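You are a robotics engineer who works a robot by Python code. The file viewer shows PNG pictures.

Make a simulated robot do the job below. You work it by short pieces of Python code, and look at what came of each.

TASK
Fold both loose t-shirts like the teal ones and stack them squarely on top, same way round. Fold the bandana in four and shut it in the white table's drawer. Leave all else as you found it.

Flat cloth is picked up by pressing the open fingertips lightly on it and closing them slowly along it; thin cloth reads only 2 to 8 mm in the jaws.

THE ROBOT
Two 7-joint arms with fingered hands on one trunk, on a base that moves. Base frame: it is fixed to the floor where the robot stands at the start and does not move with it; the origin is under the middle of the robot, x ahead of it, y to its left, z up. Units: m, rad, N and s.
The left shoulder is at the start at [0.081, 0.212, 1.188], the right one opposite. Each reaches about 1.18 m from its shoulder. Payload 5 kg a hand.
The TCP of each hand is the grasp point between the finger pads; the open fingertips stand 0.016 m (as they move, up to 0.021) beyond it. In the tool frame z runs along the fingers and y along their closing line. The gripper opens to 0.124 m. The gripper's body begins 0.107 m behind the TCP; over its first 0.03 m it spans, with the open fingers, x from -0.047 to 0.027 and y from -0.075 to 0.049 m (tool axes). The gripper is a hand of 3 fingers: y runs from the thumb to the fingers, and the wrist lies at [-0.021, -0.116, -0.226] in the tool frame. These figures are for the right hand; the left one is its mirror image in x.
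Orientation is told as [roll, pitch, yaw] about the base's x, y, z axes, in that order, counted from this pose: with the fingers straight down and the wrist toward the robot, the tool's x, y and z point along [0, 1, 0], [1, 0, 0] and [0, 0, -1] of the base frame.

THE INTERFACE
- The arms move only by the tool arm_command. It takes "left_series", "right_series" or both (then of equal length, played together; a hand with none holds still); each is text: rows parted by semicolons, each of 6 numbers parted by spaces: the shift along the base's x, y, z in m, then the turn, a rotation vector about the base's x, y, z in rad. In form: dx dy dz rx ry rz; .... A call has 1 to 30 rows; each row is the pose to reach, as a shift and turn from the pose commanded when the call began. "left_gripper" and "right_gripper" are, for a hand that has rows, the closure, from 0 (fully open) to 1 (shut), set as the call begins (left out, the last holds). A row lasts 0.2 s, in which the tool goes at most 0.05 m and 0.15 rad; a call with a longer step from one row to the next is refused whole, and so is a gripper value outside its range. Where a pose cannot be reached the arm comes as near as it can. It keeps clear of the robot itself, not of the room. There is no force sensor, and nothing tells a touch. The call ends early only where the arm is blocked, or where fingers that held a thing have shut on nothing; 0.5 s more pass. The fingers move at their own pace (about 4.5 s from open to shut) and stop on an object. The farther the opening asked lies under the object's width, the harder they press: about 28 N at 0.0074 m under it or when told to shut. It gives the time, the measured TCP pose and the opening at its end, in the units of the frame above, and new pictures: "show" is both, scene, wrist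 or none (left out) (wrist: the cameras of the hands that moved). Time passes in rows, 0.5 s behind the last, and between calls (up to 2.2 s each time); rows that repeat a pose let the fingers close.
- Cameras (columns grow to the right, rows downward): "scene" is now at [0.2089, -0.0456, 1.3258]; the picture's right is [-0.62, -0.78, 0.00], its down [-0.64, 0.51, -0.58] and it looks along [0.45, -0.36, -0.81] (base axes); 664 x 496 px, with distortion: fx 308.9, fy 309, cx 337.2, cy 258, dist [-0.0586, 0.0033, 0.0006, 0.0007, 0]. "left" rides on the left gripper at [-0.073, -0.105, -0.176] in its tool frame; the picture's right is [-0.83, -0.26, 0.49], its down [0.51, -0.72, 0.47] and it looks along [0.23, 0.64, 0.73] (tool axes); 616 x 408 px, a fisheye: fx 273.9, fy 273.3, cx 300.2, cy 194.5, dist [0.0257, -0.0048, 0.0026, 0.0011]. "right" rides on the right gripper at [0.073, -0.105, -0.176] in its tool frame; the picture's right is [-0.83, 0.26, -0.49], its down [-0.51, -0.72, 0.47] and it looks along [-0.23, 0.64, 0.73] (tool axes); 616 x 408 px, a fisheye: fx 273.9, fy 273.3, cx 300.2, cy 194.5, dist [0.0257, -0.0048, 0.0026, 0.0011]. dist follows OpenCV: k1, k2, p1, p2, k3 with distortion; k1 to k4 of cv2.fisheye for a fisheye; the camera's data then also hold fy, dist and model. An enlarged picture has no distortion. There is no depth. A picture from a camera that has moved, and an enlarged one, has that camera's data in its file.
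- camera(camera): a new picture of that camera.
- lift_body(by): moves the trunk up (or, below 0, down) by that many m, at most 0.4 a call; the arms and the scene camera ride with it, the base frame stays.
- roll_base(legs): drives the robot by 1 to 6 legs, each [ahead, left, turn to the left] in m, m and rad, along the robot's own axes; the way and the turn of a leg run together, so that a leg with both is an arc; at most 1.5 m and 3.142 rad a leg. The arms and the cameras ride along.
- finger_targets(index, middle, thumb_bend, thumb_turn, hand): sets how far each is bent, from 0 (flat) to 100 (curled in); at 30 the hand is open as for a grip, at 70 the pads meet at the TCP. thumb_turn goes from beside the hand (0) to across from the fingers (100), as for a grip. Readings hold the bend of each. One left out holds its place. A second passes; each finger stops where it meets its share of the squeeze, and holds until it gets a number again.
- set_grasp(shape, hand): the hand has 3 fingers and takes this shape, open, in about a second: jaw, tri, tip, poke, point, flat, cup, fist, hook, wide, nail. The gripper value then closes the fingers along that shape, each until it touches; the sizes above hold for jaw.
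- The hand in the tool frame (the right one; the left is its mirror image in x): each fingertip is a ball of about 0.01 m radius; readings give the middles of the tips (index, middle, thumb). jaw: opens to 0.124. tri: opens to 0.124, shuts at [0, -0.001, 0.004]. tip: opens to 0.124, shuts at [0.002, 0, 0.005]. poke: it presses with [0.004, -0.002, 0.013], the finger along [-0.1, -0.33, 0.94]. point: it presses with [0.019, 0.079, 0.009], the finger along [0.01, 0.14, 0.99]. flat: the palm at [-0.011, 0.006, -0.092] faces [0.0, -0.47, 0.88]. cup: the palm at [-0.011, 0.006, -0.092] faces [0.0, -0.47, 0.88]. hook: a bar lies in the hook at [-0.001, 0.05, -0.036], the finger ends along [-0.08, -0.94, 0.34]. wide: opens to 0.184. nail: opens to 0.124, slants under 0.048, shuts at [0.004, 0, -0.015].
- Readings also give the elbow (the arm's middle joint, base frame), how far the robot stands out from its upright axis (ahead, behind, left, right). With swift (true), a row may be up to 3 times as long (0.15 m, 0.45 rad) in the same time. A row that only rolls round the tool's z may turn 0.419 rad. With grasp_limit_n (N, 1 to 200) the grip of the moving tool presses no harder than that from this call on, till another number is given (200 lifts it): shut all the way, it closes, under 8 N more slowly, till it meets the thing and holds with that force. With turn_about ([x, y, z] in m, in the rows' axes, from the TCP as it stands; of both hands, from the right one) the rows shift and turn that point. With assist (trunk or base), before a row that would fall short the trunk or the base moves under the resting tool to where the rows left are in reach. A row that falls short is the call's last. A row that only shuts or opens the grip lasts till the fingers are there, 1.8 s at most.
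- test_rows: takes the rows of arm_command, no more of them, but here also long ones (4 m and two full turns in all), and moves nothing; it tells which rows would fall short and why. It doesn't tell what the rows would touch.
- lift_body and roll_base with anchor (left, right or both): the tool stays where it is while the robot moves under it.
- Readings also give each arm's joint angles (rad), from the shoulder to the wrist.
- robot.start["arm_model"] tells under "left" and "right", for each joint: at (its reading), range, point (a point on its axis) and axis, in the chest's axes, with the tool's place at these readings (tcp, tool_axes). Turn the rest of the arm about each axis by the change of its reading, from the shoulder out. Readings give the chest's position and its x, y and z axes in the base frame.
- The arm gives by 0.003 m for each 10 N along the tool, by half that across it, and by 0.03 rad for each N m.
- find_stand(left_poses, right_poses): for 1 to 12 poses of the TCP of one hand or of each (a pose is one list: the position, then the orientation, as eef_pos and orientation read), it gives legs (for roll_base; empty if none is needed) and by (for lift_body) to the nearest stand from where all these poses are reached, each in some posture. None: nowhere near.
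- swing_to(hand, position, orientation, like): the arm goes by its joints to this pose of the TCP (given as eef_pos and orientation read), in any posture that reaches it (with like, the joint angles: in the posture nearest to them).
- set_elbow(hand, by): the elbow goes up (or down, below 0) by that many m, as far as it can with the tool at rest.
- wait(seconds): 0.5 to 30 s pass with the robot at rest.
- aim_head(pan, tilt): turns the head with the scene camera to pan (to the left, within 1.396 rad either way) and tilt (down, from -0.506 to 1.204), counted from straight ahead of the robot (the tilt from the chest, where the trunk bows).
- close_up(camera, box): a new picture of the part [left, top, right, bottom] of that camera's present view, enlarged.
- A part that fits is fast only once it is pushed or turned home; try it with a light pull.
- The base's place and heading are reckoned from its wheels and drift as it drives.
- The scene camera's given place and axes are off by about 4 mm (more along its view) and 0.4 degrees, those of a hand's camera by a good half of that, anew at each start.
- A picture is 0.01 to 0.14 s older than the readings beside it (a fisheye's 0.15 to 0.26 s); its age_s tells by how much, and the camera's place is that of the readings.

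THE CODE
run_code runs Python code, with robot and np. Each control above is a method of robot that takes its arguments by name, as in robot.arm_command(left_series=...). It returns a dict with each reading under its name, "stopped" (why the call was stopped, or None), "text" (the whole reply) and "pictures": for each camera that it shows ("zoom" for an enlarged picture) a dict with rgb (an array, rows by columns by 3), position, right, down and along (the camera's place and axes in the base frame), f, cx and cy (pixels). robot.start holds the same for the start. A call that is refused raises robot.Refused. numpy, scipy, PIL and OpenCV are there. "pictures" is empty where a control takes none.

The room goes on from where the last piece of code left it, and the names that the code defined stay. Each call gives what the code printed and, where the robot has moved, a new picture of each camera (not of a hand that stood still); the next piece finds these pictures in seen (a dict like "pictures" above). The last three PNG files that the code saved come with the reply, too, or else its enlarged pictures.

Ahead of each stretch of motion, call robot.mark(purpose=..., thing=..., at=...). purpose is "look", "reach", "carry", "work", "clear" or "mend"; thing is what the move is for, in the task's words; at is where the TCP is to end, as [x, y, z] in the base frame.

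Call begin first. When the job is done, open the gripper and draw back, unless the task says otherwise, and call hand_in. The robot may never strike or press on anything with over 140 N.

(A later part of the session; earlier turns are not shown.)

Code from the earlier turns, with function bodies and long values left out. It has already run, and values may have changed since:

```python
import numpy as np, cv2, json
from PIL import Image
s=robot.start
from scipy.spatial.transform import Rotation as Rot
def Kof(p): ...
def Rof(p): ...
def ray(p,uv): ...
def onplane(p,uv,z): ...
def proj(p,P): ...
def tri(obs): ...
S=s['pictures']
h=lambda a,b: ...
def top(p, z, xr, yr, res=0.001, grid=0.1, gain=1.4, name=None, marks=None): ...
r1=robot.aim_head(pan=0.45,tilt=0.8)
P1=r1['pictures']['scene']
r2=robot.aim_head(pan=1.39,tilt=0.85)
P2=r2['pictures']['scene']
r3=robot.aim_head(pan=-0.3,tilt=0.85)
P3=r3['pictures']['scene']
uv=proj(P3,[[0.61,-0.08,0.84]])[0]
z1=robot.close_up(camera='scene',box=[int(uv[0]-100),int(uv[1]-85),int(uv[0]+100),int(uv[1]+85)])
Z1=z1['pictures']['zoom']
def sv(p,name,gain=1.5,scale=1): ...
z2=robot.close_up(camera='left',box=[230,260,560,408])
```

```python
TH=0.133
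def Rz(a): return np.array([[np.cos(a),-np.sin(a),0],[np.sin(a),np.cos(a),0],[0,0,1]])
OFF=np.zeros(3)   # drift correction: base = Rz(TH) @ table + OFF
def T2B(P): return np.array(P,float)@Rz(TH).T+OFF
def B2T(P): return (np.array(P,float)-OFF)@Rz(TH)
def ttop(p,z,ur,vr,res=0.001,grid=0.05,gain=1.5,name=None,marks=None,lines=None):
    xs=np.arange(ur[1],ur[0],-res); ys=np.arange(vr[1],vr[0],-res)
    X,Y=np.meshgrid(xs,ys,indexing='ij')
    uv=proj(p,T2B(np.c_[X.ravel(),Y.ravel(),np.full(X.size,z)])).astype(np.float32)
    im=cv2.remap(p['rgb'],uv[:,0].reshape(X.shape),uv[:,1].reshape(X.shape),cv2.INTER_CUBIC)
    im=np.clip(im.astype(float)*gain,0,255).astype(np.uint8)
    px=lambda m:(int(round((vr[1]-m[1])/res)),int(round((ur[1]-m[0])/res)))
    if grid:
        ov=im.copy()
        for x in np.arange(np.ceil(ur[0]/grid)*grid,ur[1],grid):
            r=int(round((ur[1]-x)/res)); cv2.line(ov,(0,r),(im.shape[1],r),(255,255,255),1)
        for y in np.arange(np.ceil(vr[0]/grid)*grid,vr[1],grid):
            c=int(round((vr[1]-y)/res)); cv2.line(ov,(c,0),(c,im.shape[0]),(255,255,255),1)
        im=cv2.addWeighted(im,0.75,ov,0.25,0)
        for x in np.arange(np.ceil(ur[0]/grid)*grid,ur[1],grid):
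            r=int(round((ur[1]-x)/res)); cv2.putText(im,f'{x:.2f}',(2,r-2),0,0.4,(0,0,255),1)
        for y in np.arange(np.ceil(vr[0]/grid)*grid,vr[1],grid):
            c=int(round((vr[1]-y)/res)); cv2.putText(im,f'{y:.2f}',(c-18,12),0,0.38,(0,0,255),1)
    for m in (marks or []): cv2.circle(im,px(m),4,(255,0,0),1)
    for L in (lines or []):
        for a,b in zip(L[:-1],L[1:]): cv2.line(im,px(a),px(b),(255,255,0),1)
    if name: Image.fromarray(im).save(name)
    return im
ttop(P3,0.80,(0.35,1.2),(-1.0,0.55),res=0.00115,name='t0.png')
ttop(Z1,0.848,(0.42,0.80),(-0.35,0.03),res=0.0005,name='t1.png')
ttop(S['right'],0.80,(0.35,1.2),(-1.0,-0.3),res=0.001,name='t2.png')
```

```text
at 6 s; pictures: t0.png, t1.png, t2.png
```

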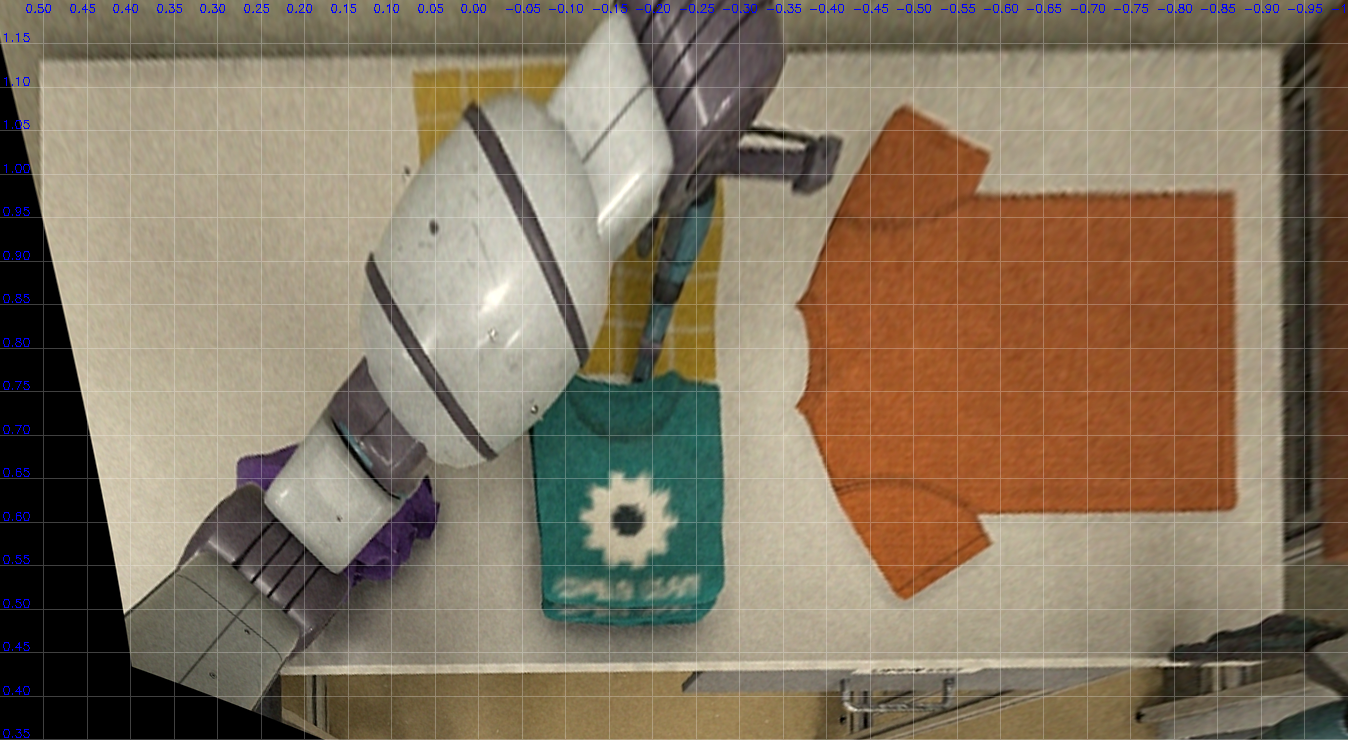

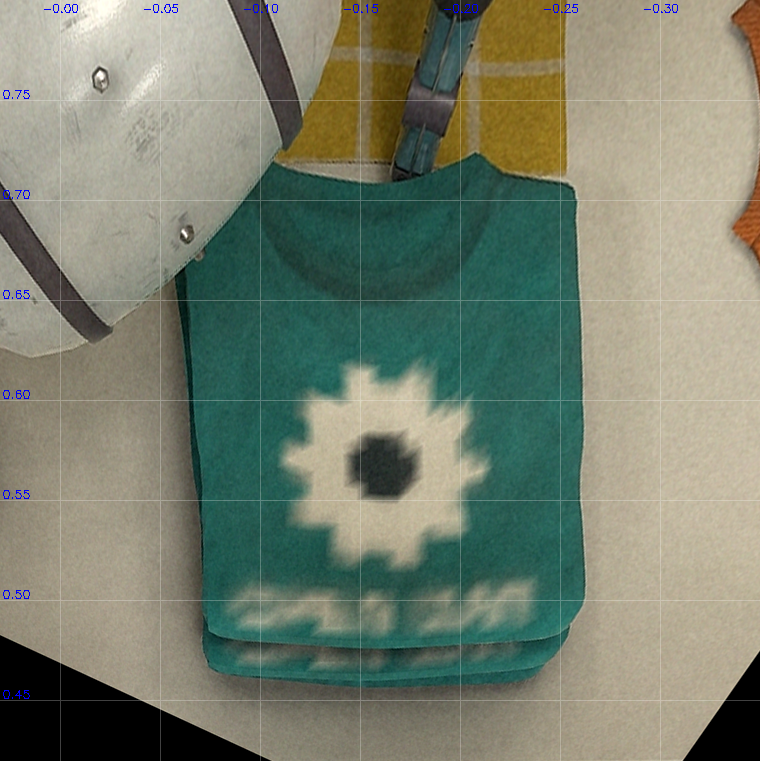

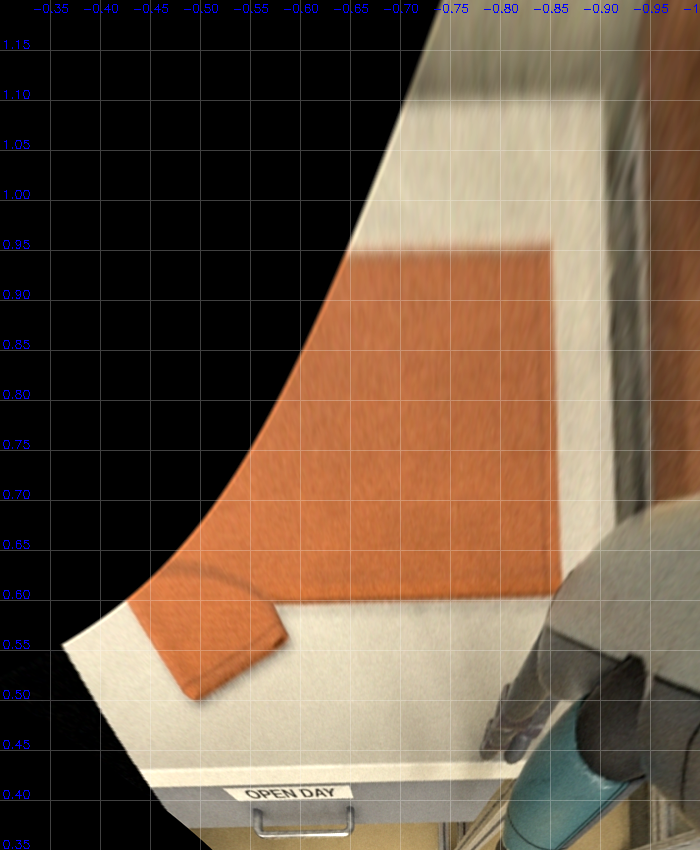

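```python
from scipy.optimize import least_squares
AM=s['arm_model']
R0=np.array([[0,1,0],[1,0,0],[0,0,-1.]]).T
def rpy2R(o): return Rot.from_euler('xyz',o).as_matrix()@R0
def R2rpy(R): return Rot.from_matrix(R@R0.T).as_euler('xyz')
last=r3
def chest(r=None):
    r=r or last
    return np.array(r['chest position']),np.array(r['chest axes']).T
def fk(hand,q,ch=None):
    m=AM[hand]; R=np.eye(3); t=np.zeros(3); pts=[]
    for i in range(7):
        a=np.array(m['axis'][i]);a=a/np.linalg.norm(a);p=np.array(m['point'][i])
        pts.append(R@p+t)
        Ri=Rot.from_rotvec(a*(q[i]-m['at'][i])).as_matrix()
        t=R@(p-Ri@p)+t; R=R@Ri
    cp,cR=ch or chest()
    return cp+cR@(R@np.array(m['tcp'])+t), cR@R@np.array(m['tool_axes']).T, [cp+cR@p for p in pts]
for hnd in ('left','right'):
    p,R,pts=fk(hnd,last[hnd+'_joint angles']); print(p,R2rpy(R),pts[3],pts[5])
# tool orientation in the table frame: yaw about z, pitch>0 = fingertips swing forward (away from wrist), roll about the closing line
def ori(yaw=0,tilt=0,roll=0):
    return Rz(TH+np.radians(yaw))@Rot.from_euler('y',-np.radians(tilt)).as_matrix()@Rot.from_euler('x',np.radians(roll)).as_matrix()@R0
CMD={}
def sync(r=None,hands=('left','right')):
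    r=r or last
    for hnd in hands: CMD[hnd]=(np.array(r[hnd+'_eef_pos'],float),rpy2R(r[hnd+'_orientation']))
sync()
def rowsof(hand,poses):
    p0,Rr=CMD[hand]
    return '; '.join(' '.join(f'{x:.5f}' for x in np.r_[p-p0,Rot.from_matrix(R@Rr.T).as_rotvec()]) for p,R in poses)
def interp(a,b,t):
    return (a[0]+(b[0]-a[0])*t, Rot.from_rotvec(Rot.from_matrix(b[1]@a[1].T).as_rotvec()*t).as_matrix()@a[1])
def pathn(W,step=0.04,rot=0.12,smooth=0):
    """W: hand -> list of (pos,R) in base frame (same count). Returns hand -> rows of poses, timed together."""
    hs=list(W); cur={k:CMD[k] for k in hs}; out={k:[] for k in hs}
    for i in range(len(W[hs[0]])):
        st=step[i] if isinstance(step,(list,tuple)) else step
        n=max(1,int(np.ceil(max(max(np.linalg.norm(W[k][i][0]-cur[k][0])/st,np.linalg.norm(Rot.from_matrix(W[k][i][1]@cur[k][1].T).as_rotvec())/rot) for k in hs)-1e-6)))
        for k in hs:
            out[k]+=[interp(cur[k],W[k][i],(j+1)/n) for j in range(n)]; cur[k]=W[k][i]
    for _ in range(smooth):
        for k in hs:
            P=np.array([CMD[k][0]]+[o[0] for o in out[k]]); Q=P.copy(); Q[1:-1]=(P[:-2]+2*P[1:-1]+P[2:])/4
            out[k]=[(Q[j+1],o[1]) for j,o in enumerate(out[k])]
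    return out
def rep(r,hands=('left','right')):
    if r.get('stopped'): print('STOPPED:',r['stopped'])
    for k in hands:
        p=np.array(r[k+'_eef_pos']); e=np.linalg.norm(Rot.from_matrix(rpy2R(r[k+'_orientation'])@CMD[k][1].T).as_rotvec())
        print(k,'T',B2T(p),'err',p-CMD[k][0],f'rot {e:.3f}','gap',r[k+'_finger_gap'],'bend',r[k+'_bend'],'q',r[k+'_joint angles'],'elbow',B2T(r[k+'_elbow']).round(2))
def play(out,gl=None,gr=None,show=None,quiet=False,**kw):
    global last
    hs=list(out); n=len(out[hs[0]])
    for a in range(0,n,30):
        args={k+'_series':rowsof(k,out[k][a:a+30]) for k in hs}
        if a==0:
            if gl is not None: args['left_gripper']=gl
            if gr is not None: args['right_gripper']=gr
        if show and a+30>=n: args['show']=show
        r=robot.arm_command(**args,**kw); last=r
        for k in hs: CMD[k]=out[k][a:a+30][-1]
        if r.get('stopped'):
            rep(r,hs); print(r['text'][:600]); sync(r,hs); return r
    if not quiet: rep(r,hs)
    return r
def test(out):
    hs=list(out); n=len(out[hs[0]]); idx=np.unique(np.linspace(0,n-1,min(n,30)).round().astype(int))
    r=robot.test_rows(**{k+'_series':rowsof(k,[out[k][i] for i in idx]) for k in hs}); print(n,'rows:',r['text'][:900]); return r
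def TP(u,v,z,yaw=0,tilt=0,roll=0): return (T2B([u,v,z]),ori(yaw,tilt,roll))
L0,Rr0=CMD['left'],CMD['right']
out=pathn({'left':[(L0[0]+[0,0.0,0.10],L0[1]),(np.array([0.66,0.42,1.02]),L0[1])],'right':[(Rr0[0]+[-0.0,0,0.08],Rr0[1]),(np.array([0.60,-0.50,1.0]),Rr0[1])]},smooth=1)
test(out)
```

```text
[ 0.8282 -0.0792  0.8291] [0.0035 0.0064 0.0048] [0.4529 0.257  0.8871] [ 0.7138 -0.0591  1.0554]
[ 0.4696 -0.7268  0.8202] [-0.0028  0.0034  0.0055] [ 0.0798 -0.6514  1.3798] [ 0.3547 -0.7482  1.0462]
17 rows: every row is in reach
left fingertips at the last pose, as now bent (base frame): [[0.731, 0.411, 1.015], [0.731, 0.436, 1.014], [0.588, 0.42, 1.018]]
right fingertips at the last pose, as now bent (base frame): [[0.671, -0.491, 0.996], [0.672, -0.516, 0.995], [0.528, -0.5, 0.998]]
at 6 s; pictures: scene
```

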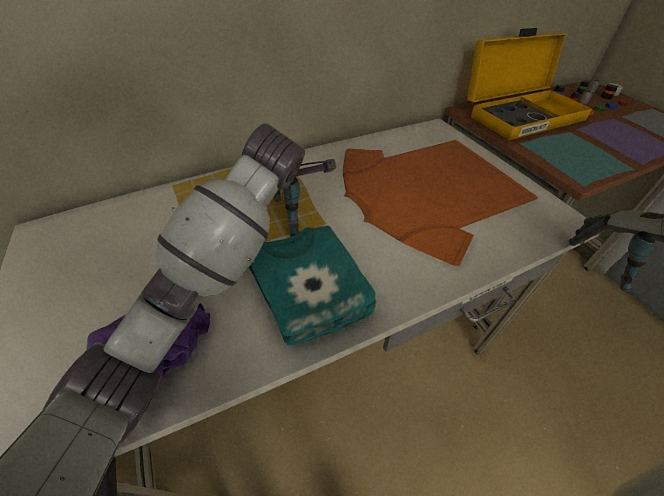

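```python
def ik(hand,pose,q0,ch=None,elbow_z=None,w=0.02):
    lo,hi=np.array(AM[hand]['range']).T
    def f(q):
        p,R,pts=fk(hand,q,ch)
        r=[*(p-pose[0])*10,*Rot.from_matrix(R@pose[1].T).as_rotvec()*3,*(w*(q-q0))]
        if elbow_z is not None: r.append((pts[3][2]-elbow_z)*0.8)
        return r
    so=least_squares(f,np.clip(q0,lo+0.031,hi-0.031),bounds=(lo+0.03,hi-0.03))
    p,R,pts=fk(hand,so.x,ch)
    return so.x,np.linalg.norm(p-pose[0]),np.linalg.norm(Rot.from_matrix(R@pose[1].T).as_rotvec()),pts[3]
qL=np.array(last['left_joint angles']); qR=np.array(last['right_joint angles'])
tgtL=(np.array([0.66,0.42,1.02]),R0)
for ez in (0.9,1.0,1.1,1.2,1.3,1.4):
    q,e,er,el=ik('left',tgtL,qL,elbow_z=ez,w=0.005); 
    zs=[ (fk('left',qL+(q-qL)*t)[2][3][2],fk('left',qL+(q-qL)*t)[0]) for t in np.linspace(0,1,6)]
    print(ez,q.round(2),round(e,4),el,'\n   elbow z',np.round([a[0] for a in zs],2),'tcp z',np.round([a[1][2] for a in zs],3))
```

```text
0.9 [ 1.05  0.74  0.12  2.1   0.8  -1.9   0.29] 0.0 [0.2841 0.5379 0.9   ] 
   elbow z [0.89 0.87 0.87 0.87 0.88 0.9 ] tcp z [0.829 0.85  0.879 0.918 0.966 1.02 ]
1.0 [ 1.04  1.07 -0.09  2.1   1.02 -1.62  0.51] 0.0 [0.2265 0.6287 0.9999] 
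   elbow z [0.89 0.88 0.88 0.91 0.95 1.  ] tcp z [0.829 0.831 0.853 0.895 0.953 1.02 ]
1.1 [ 1.21  1.31 -0.41  2.1   1.14 -1.39  0.63] 0.0 [0.1936 0.6698 1.1   ] 
   elbow z [0.89 0.89 0.92 0.96 1.02 1.1 ] tcp z [0.829 0.83  0.855 0.9   0.957 1.02 ]
1.2 [ 2.22  1.45 -1.56  2.1   1.23 -1.17  0.72] 0.0 [0.1752 0.682  1.1988] 
   elbow z [0.89 0.96 1.05 1.13 1.18 1.2 ] tcp z [0.829 0.888 0.939 0.98  1.007 1.02 ]
1.3 [ 2.94  1.4  -2.34  2.1   1.27 -1.06  0.77] 0.0003 [0.171  0.6791 1.2482] 
   elbow z [0.89 1.02 1.15 1.25 1.28 1.25] tcp z [0.829 0.928 0.992 1.033 1.043 1.02 ]
1.4 [ 2.94  1.4  -2.34  2.1   1.27 -1.06  0.77] 0.001 [0.172  0.6787 1.2492] 
   elbow z [0.89 1.02 1.15 1.25 1.28 1.25] tcp z [0.829 0.927 0.992 1.033 1.043 1.02 ]
at 6 s; pictures: none, as the robot has not moved
```

```python
robot.mark(purpose='reach',thing='orange t-shirt',at=[0.66,0.42,1.02])
last=robot.lift_body(by=0.08); sync(); rep(last); print(last['chest position'],last['chest axes'],last['trunk travel left (down, up)'])
qL=np.array(last['left_joint angles'])
tgtL=(np.array([0.68,0.40,1.02]),R0)
q,e,er,el=ik('left',tgtL,qL,elbow_z=1.2,w=0.005); print(q,e,el)
zs=[ (fk('left',qL+(q-qL)*t)[2][3],fk('left',qL+(q-qL)*t)[0]) for t in np.linspace(0,1,6)]
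for a in zs: print(a)
```

```text
left T [ 0.8109 -0.1888  0.9077] err [0. 0. 0.] rot 0.000 gap 0.1236 bend [30.0, 30.0, 30.0, 97.0] q [1.136, -0.042, -0.55, 1.52, -0.003, -1.606, 0.55] elbow [0.42 0.12 0.93]
right T [ 0.3694 -0.783   0.8991] err [0. 0. 0.] rot 0.000 gap 0.1236 bend [30.0, 30.0, 30.0, 97.0] q [0.377, 2.065, -0.894, 1.806, 0.483, 0.161, 1.391] elbow [ 0.01 -0.65  1.47]
[0.0467, -0.0009, 1.2782] [[0.9102, 0.0003, -0.4143], [0.0, 1.0, 0.0006], [0.4143, -0.0005, 0.9102]] [-0.462, 0.101]
[ 1.3607  1.3135 -0.8991  2.0431  1.0422 -1.1828  0.7301] 3.1893138566982794e-07 [0.1979 0.6664 1.1997]
(array([0.3988, 0.1722, 0.9277]), array([ 0.8286, -0.0795,  0.9079]))
(array([0.4084, 0.2994, 0.9469]), array([0.8506, 0.0319, 0.9255]))
(array([0.3929, 0.4204, 0.9895]), array([0.8448, 0.1375, 0.9484]))
(array([0.3514, 0.5268, 1.0502]), array([0.8126, 0.2359, 0.9725]))
(array([0.2852, 0.6108, 1.1226]), array([0.7564, 0.3247, 0.9962]))
(array([0.1979, 0.6664, 1.1997]), array([0.68, 0.4 , 1.02]))
at 7 s; pictures: scene, right, left
```

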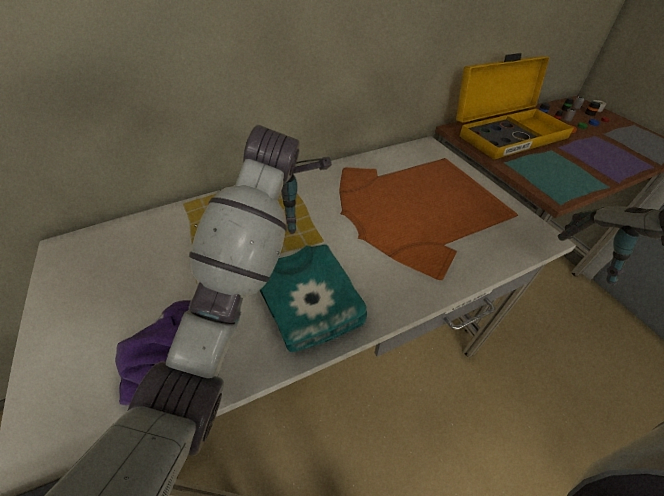

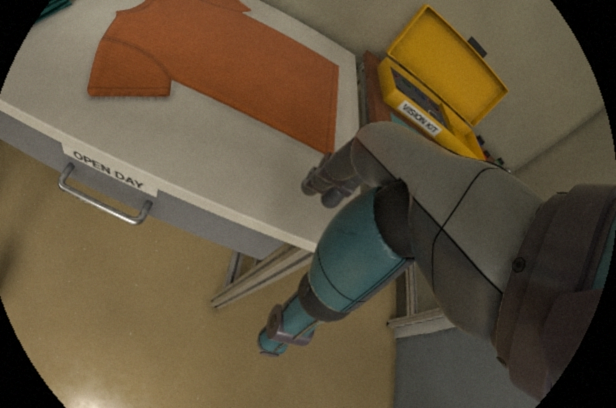

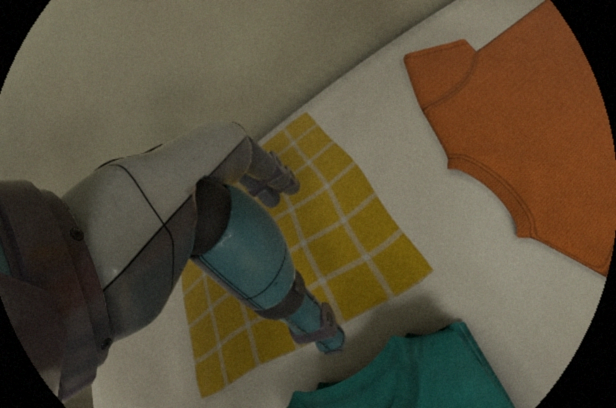

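```python
S2=dict(seen)
last=robot.swing_to(hand='left',position=list(tgtL[0]),orientation=[0,0,0],like=[float(x) for x in q]); sync(); rep(last)
out=pathn({'right':[(np.array([0.62,-0.48,1.02]),R0)]})
robot.mark(purpose='reach',thing='orange t-shirt',at=[0.62,-0.48,1.02])
r=play(out,gr=0.5)
print(r['stands out'])
P4=robot.camera(camera='scene')['pictures']['scene']
ttop(P4,0.795,(0.35,1.2),(-1.0,0.55),res=0.00115,name='t0.png')
```

```text
left T [0.7271 0.3063 1.0199] err [0. 0. 0.] rot 0.000 gap 0.1236 bend [30.0, 30.0, 30.0, 97.0] q [1.323, 1.304, -0.852, 2.044, 1.035, -1.196, 0.721] elbow [0.28 0.63 1.19]
right T [ 0.3695 -0.7819  0.9003] err [0. 0. 0.] rot 0.000 gap 0.1236 bend [30.0, 30.0, 30.0, 97.0] q [0.379, 2.068, -0.894, 1.808, 0.483, 0.159, 1.391] elbow [ 0.01 -0.65  1.47]
right T [ 0.5508 -0.5588  1.0193] err [ 0.     -0.0008 -0.0007] rot 0.005 gap 0.0618 bend [50.0, 50.0, 50.0, 100.0] q [0.063, 2.412, -0.291, 2.082, 0.764, -0.141, 1.606] elbow [ 0.15 -0.56  1.58]
[0.78, 0.26, 0.75, 0.62]
at 14 s; pictures: scene, right, left, t0.png
```

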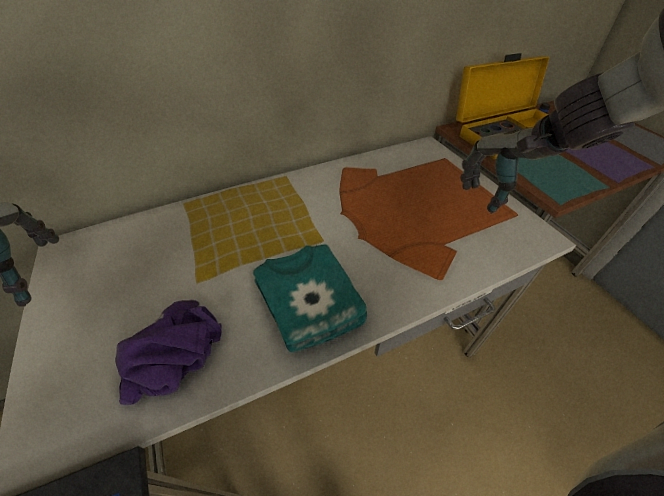

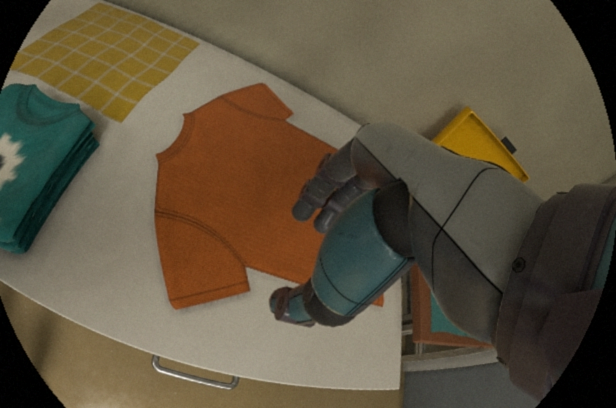

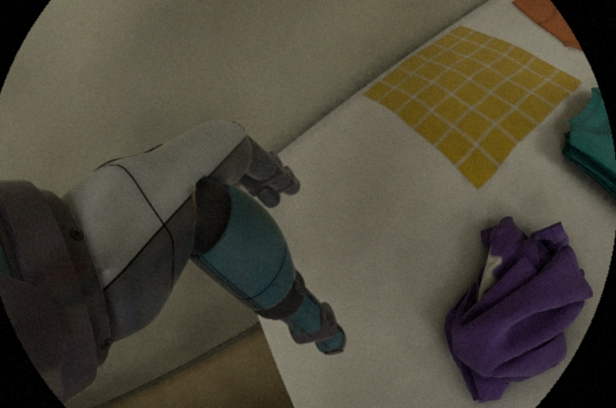

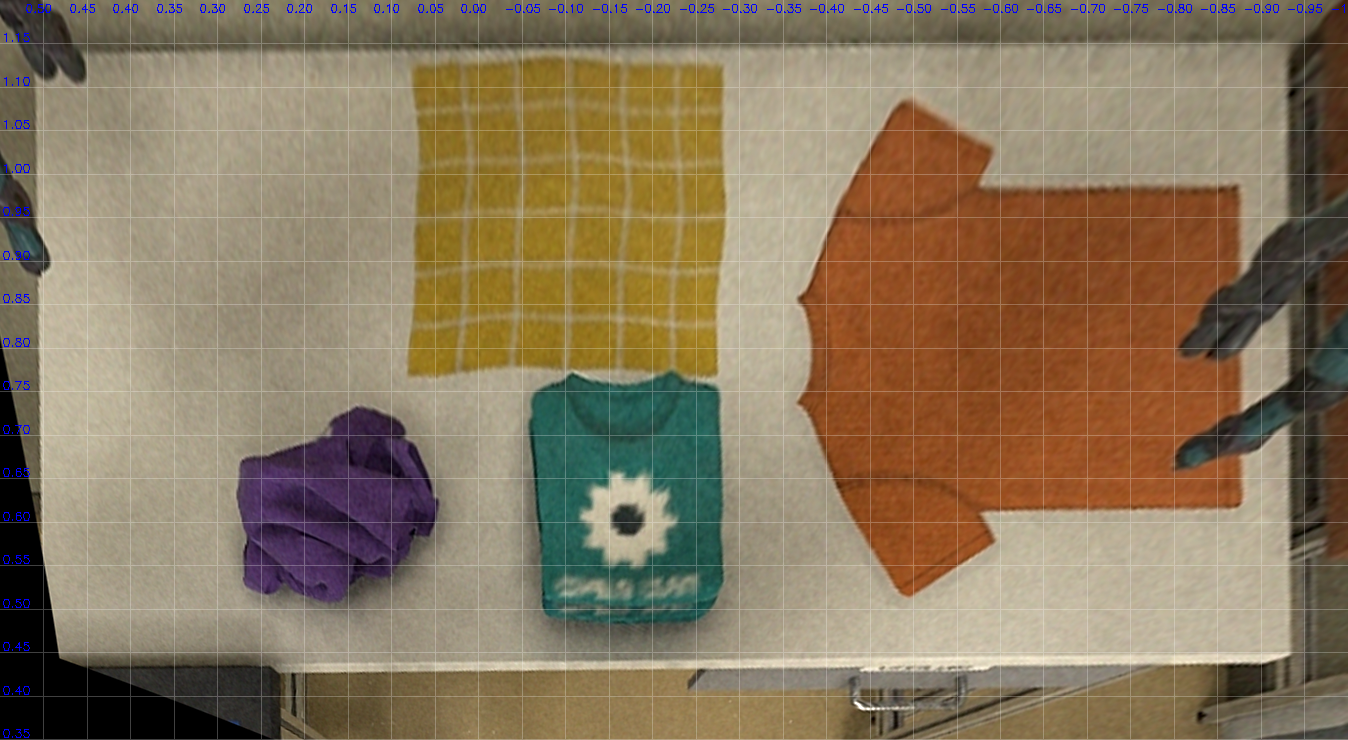

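```python
S3=dict(seen)
def zoom(cam,center,half,name=None,gain=1.7,scale=1.4,pic=None):
    p=pic or robot.camera(camera=cam)['pictures'][cam]
    uv=proj(p,[T2B(center)])[0]; H,W=p['rgb'].shape[:2]
    hx,hy=(half,half*0.75) if np.isscalar(half) else half
    box=[int(max(0,uv[0]-hx)),int(max(0,uv[1]-hy)),int(min(W,uv[0]+hx)),int(min(H,uv[1]+hy))]
    z=robot.close_up(camera=cam,box=box)['pictures']['zoom']
    if name: sv(z,name,gain,scale)
    return z
Zp1=zoom('scene',[0.62,0.16,0.82],75,'z1.png',2.4)
Zp2=zoom('left',[0.62,0.16,0.82],(100,110),'z2.png',2.6)
Zt=zoom('right',[0.6,-0.24,0.82],(80,100),'z3.png',2.4)
def feat(im):
    f=im.astype(np.float32); return (f[...,0]-f[...,2])/(f.sum(2)+10)
LM={'nf':(0.856,-0.368),'nn':(0.736,-0.368),'sf':(1.086,-0.49),'sn':(0.513,-0.492),'sf2':(1.028,-0.591),'sn2':(0.577,-0.593),'af':(0.985,-0.575),'an':(0.612,-0.578),'hf':(0.987,-0.874),'hn':(0.618,-0.877),
 'b1':(0.769,0.08),'b2':(1.124,0.075),'b3':(1.124,-0.28),'b4':(0.77,-0.274),'g1':(0.955,-0.108),'g2':(0.83,-0.225),'g3':(0.895,-0.045)}
views={'s0':('scene',S['scene']),'s1':('scene',P1),'s3':('scene',P3),'s4':('scene',P4),'r0':('right',S['right']),'r2':('right',S2['right']),'r3':('right',S3['right']),'l0':('left',S['left']),'l2':('left',S2['left']),'l3':('left',S3['left'])}
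OBS=[]
for n,(u,v) in LM.items():
    ref=feat(ttop(P4,0.795,(u-.022,u+.022),(v-.022,v+.022),grid=0,gain=1))
    for vn,(cam,p) in views.items():
        uv=proj(p,T2B([u,v,0.795]))[0]; H,W=p['rgb'].shape[:2]
        if not(12<uv[0]<W-12 and 12<uv[1]<H-12): continue
        im=feat(ttop(p,0.795,(u-.047,u+.047),(v-.047,v+.047),grid=0,gain=1))
        c=cv2.matchTemplate(im,ref,cv2.TM_CCOEFF_NORMED); _,mx,_,loc=cv2.minMaxLoc(c)
        if mx>(0.9 if n[0]!='g' else 0.8) and 0<loc[0]<c.shape[1]-1 and 0<loc[1]<c.shape[0]-1:
            du=-(loc[1]-25)*.001; dv=-(loc[0]-25)*.001
            OBS.append((n,vn,proj(p,T2B([u+du,v+dv,0.795]))[0]))
print(len(OBS),{vn:sum(o[1]==vn for o in OBS) for vn in views})
def fixp(p,c):
    q=dict(p); R=Rof(p); R2=R@Rot.from_rotvec(c[:3]).as_matrix()
    q['right'],q['down'],q['along']=R2.T; q['position']=np.array(p['position'])+R@c[3:6]; return q
names=list(LM); cams=['scene','left','right']; vns=list(views)
def resid(x):
    zs,zb=x[0],x[1]; C={k:x[2+6*i:8+6*i] for i,k in enumerate(cams)}; X=x[20:20+2*len(names)].reshape(-1,2); D=x[20+2*len(names):].reshape(-1,6)
    PP={vn:fixp(p,C[cam]+D[vns.index(vn)]) for vn,(cam,p) in views.items()}
    r=[]
    for n,vn,uv in OBS:
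        i=names.index(n); r+=list((proj(PP[vn],T2B([*X[i],zb if n[0] in 'bg' else zs]))[0]-uv)/0.6)
    r+=list(C['scene']/np.array([.005]*3+[.003,.003,.005]))+list(C['left']/np.array([.003]*3+[.002]*3))+list(C['right']/np.array([.003]*3+[.002]*3))
    for j,vn in enumerate(vns): r+=list(D[j]/(np.array([.001]*3+[.0005]*3) if vn[0]=='s' else np.array([.003]*3+[.0015]*3)))
    r.append((zs-zb-0.003)/0.002)
    return np.array(r)
x0=np.r_[0.795,0.793,np.zeros(18),np.array([LM[n] for n in names]).ravel(),np.zeros(6*len(vns))]
so=least_squares(resid,x0,loss='soft_l1',x_scale=0.003)
print('z shirt, bandana',so.x[:2],'sd',np.sqrt(np.diag(np.linalg.inv(so.jac.T@so.jac)))[:2],'rms',np.sqrt(np.mean(so.fun[:2*len(OBS)]**2))*0.6)
CAL={k:so.x[2+6*i:8+6*i] for i,k in enumerate(cams)}; print(CAL)
for n,X in zip(names,so.x[20:20+2*len(names)].reshape(-1,2)): print(n,X,end='; ')
```

```text
90 {'s0': 12, 's1': 7, 's3': 12, 's4': 17, 'r0': 5, 'r2': 4, 'r3': 12, 'l0': 6, 'l2': 8, 'l3': 7}
z shirt, bandana [0.7957 0.796 ] sd [0.0021 0.0021] rms 0.20913351923996293
{'scene': array([-0.0044, -0.003 , -0.0027,  0.0023,  0.0007,  0.0041]), 'left': array([ 0.0033,  0.001 , -0.0002,  0.    ,  0.0015, -0.0009]), 'right': array([-0.0006,  0.0007,  0.0077,  0.0002, -0.0023,  0.0002])}
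nf [ 0.8476 -0.3631]; nn [ 0.7299 -0.3637]; sf [ 1.075  -0.4827]; sn [ 0.5095 -0.4878]; sf2 [ 1.0174 -0.5819]; sn2 [ 0.5726 -0.5874]; af [ 0.9748 -0.5663]; an [ 0.6084 -0.5727]; hf [ 0.9762 -0.8602]; hn [ 0.6153 -0.8647]; b1 [0.7605 0.0793]; b2 [1.1103 0.0756]; b3 [ 1.1113 -0.2749]; b4 [ 0.7646 -0.2713]; g1 [ 0.945  -0.1058]; g2 [ 0.8224 -0.2228]; g3 [ 0.8864 -0.0438];
at 14 s; pictures: z1.png, z2.png, z3.png
```

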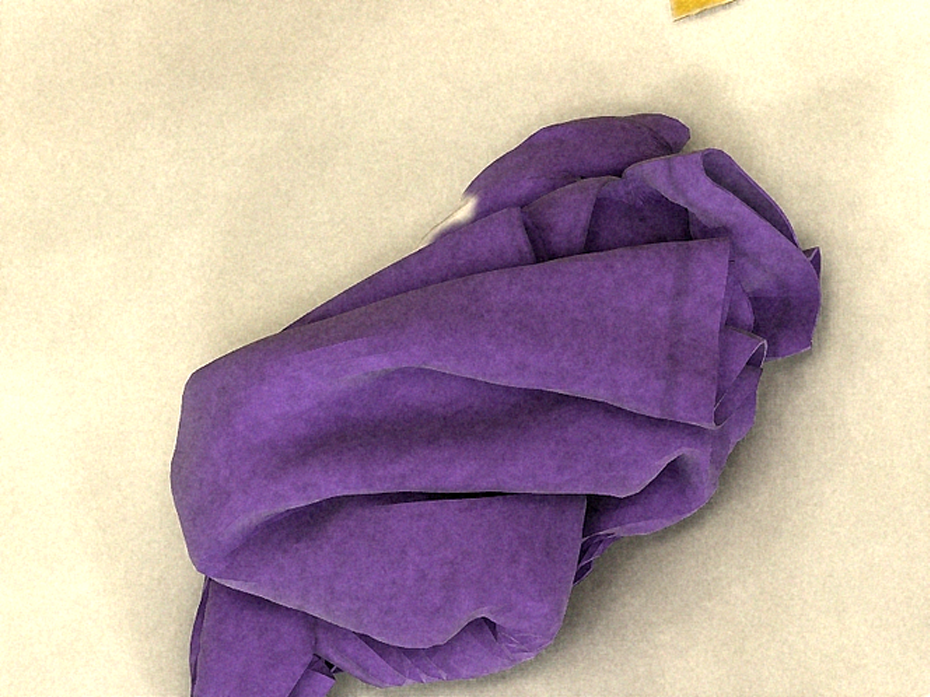

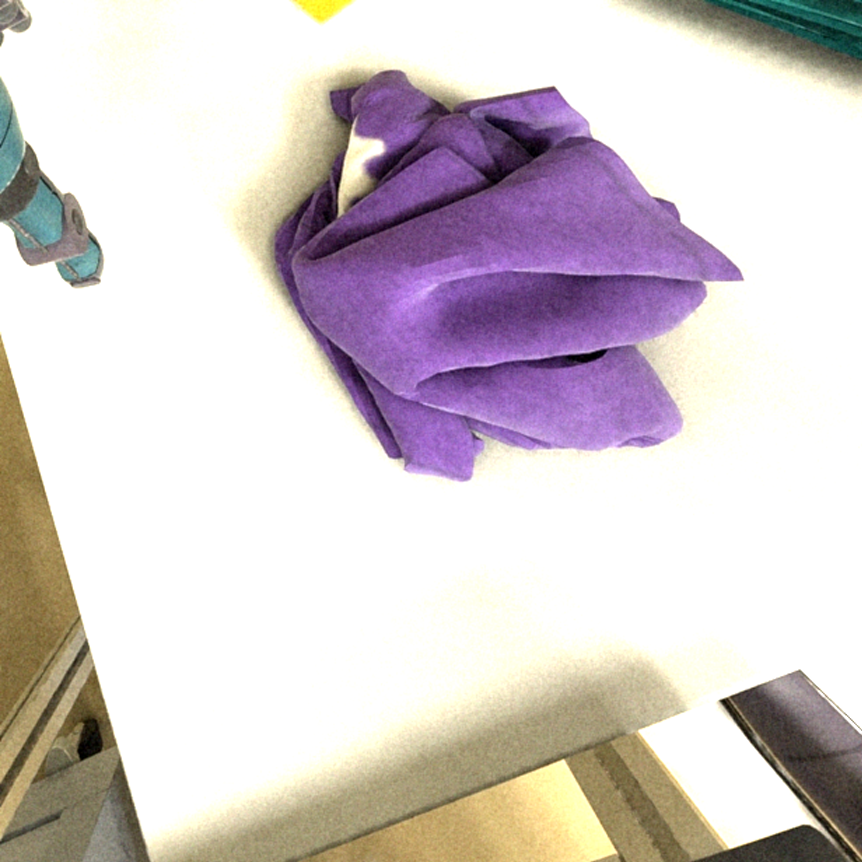

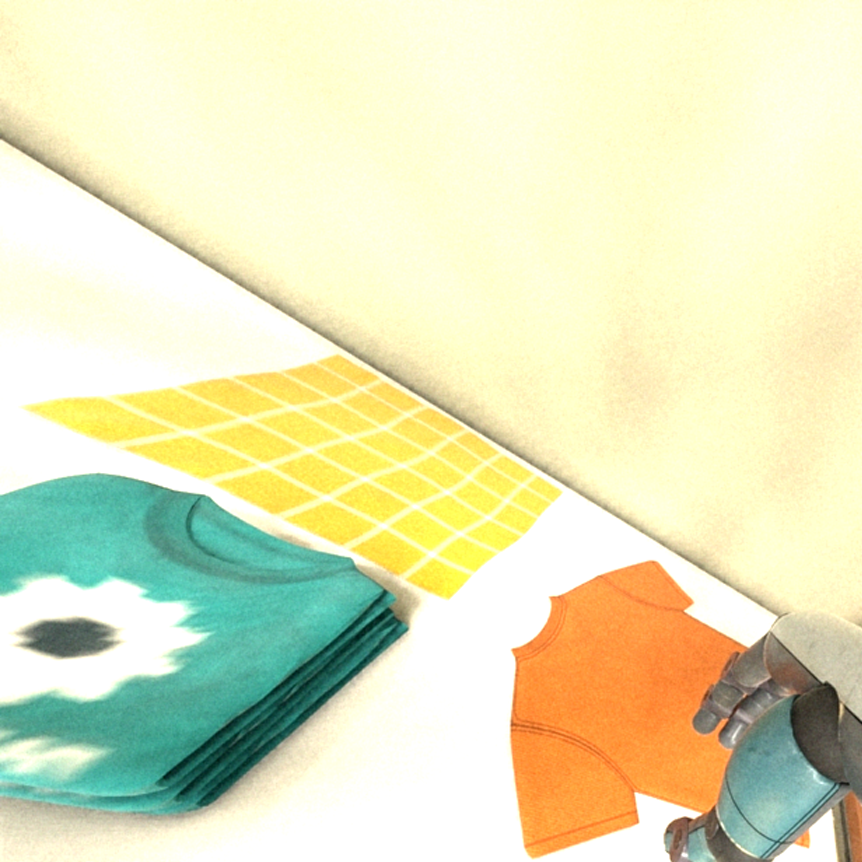

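```python
def leg_to(u,v,yaw=0):
    x,y,hd=last['robot x, y, heading']; G=T2B([u,v,0]); t=TH+np.radians(yaw)-hd
    d=(Rz(-hd)@np.array([G[0]-x,G[1]-y,0]))[:2]
    M=np.eye(2) if abs(t)<1e-4 else np.array([[np.sin(t),np.cos(t)-1],[1-np.cos(t),np.sin(t)]])/t
    a=np.linalg.solve(M,d); return [float(a[0]),float(a[1]),float(t)]
def cam(name='scene'):
    return fixp(robot.camera(camera=name)['pictures'][name],CAL[name])
def zoom(camn,center,half,name=None,gain=1.5,scale=1.4):
    p=cam(camn)
    uv=proj(p,[T2B(center)])[0]; H,W=p['rgb'].shape[:2]
    hx,hy=(half,half*0.75) if np.isscalar(half) else half
    box=[int(max(0,uv[0]-hx)),int(max(0,uv[1]-hy)),int(min(W,uv[0]+hx)),int(min(H,uv[1]+hy))]
    z=robot.close_up(camera=camn,box=box)['pictures']['zoom']
    raw=robot.camera(camera=camn)['pictures'][camn]
    # apply the mount correction as a rigid motion of the camera
    Rc=Rof(p)@Rof(raw).T; z=dict(z)
    for k in ('right','down','along'): z[k]=Rc@np.array(z[k])
    z['position']=p['position']
    if name: sv(z,name,gain,scale)
    return z
lg=leg_to(0.08,-0.62); print(lg)
robot.mark(purpose='reach',thing='orange t-shirt',at=list(T2B([0.76,-0.22,1.02])))
last=robot.roll_base(legs=[lg]); sync(); rep(last); print(last['robot x, y, heading'],last['stands out'])
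last=robot.aim_head(pan=0,tilt=0.9)
P5=cam()
ttop(P5,0.796,(0.35,1.2),(-1.05,0.15),res=0.001,name='t0.png',marks=[tuple(x) for x in so.x[20:20+2*len(names)].reshape(-1,2)])
LM0={n:X for n,X in zip(names,so.x[20:20+2*len(names)].reshape(-1,2))}
```

```text
[0.11920319302119574, -0.6109124213990594, 0.136]
left T [ 0.7586 -0.2001  1.0196] err [0. 0. 0.] rot 0.000 gap 0.1236 bend [30.0, 30.0, 30.0, 97.0] q [1.323, 1.302, -0.852, 2.044, 1.035, -1.197, 0.721] elbow [0.27 0.06 1.19]
right T [ 0.7087 -1.0808  1.02  ] err [0. 0. 0.] rot 0.000 gap 0.0622 bend [50.0, 50.0, 50.0, 100.0] q [0.063, 2.41, -0.291, 2.082, 0.764, -0.14, 1.606] elbow [ 0.31 -1.15  1.58]
[0.16, -0.5941, 0.142] [0.78, 0.26, 0.76, 0.62]
at 21 s; pictures: scene, right, left, t0.png
```

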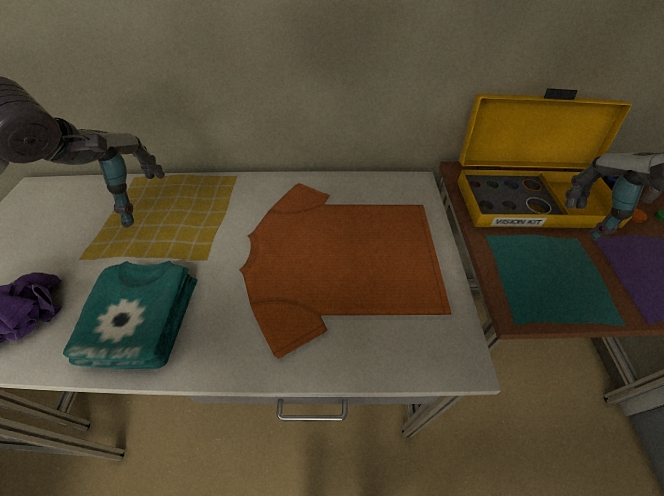

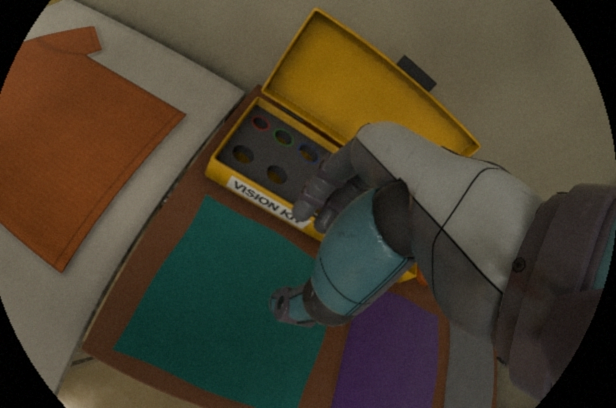

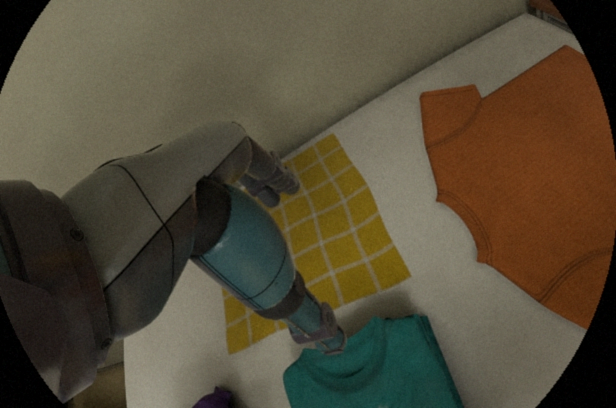

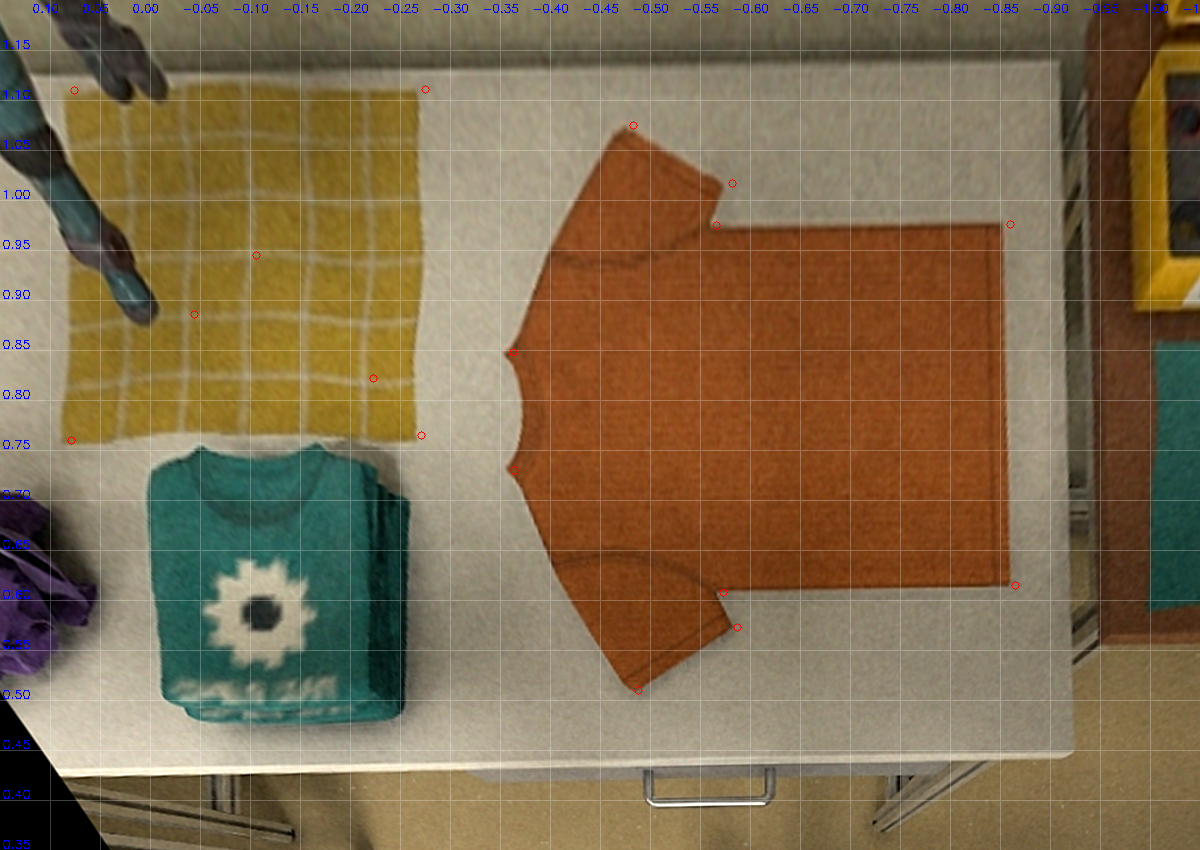

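```python
piv=T2B([0.793,-0.61,0]); TH=0.149; OFF=np.zeros(3); OFF=piv-T2B([0.793,-0.61,0])
ZT=0.793
P5c=P5
print(last['right_fingertips'])
robot.mark(purpose='reach',thing='orange t-shirt, far sleeve and hem corner',at=list(T2B([1.02,-0.49,0.84])))
out=pathn({'left':[TP(0.96,-0.44,0.93),TP(1.02,-0.49,0.835)],'right':[TP(0.90,-0.88,0.93),TP(0.95,-0.83,0.835)]},step=0.035,smooth=2)
t=test(out)
if 'every row' in t['text']:
    r=play(out,gl=0.636,gr=0.636)
    print(r['left_fingertips'],r['right_fingertips'],r['chest position'])
ttop(P5,0.796,(0.45,1.15),(-0.95,-0.3),res=0.0007,name='t0.png')
PL=cam('left');PR=cam('right')
ttop(PL,0.796,(0.85,1.15),(-0.65,-0.35),res=0.0005,name='t1.png')
ttop(PR,0.796,(0.80,1.1),(-0.95,-0.65),res=0.0005,name='t2.png')
```

```text
[[0.0083, 0.0409, 0.0051], [-0.0147, 0.0414, 0.0047], [0.0002, -0.0424, 0.0033]]
14 rows: every row is in reach
left fingertips at the last pose, as now bent (base frame): [[1.145, -0.346, 0.831], [1.142, -0.321, 0.83], [1.002, -0.359, 0.833]]
right fingertips at the last pose, as now bent (base frame): [[1.094, -0.68, 0.83], [1.098, -0.703, 0.83], [1.013, -0.701, 0.832]]
left T [ 1.0206 -0.4904  0.8344] err [ 0.0006 -0.0003 -0.0006] rot 0.003 gap 0.0452 bend [55.0, 56.0, 55.0, 100.0] q [1.457, 0.431, -1.077, 1.244, 0.602, -1.136, 0.764] elbow [ 0.54 -0.22  1.05]
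right T [ 0.9499 -0.8307  0.8339] err [-0.     -0.0007 -0.0011] rot 0.005 gap 0.0454 bend [55.0, 56.0, 56.0, 100.0] q [-0.949, 2.531, 0.771, 1.506, 0.976, -0.567, 1.389] elbow [ 0.55 -1.07  1.32]
[[-0.0082, 0.0318, 0.0055], [0.0152, 0.0319, 0.0047], [0.0, -0.0334, 0.0035]] [[0.0081, 0.0327, 0.0056], [-0.0158, 0.0316, 0.0034], [-0.0002, -0.0344, 0.0043]] [0.2083, -0.5858, 1.2781]
at 25 s; pictures: scene, right, left, t0.png, t1.png, t2.png
```

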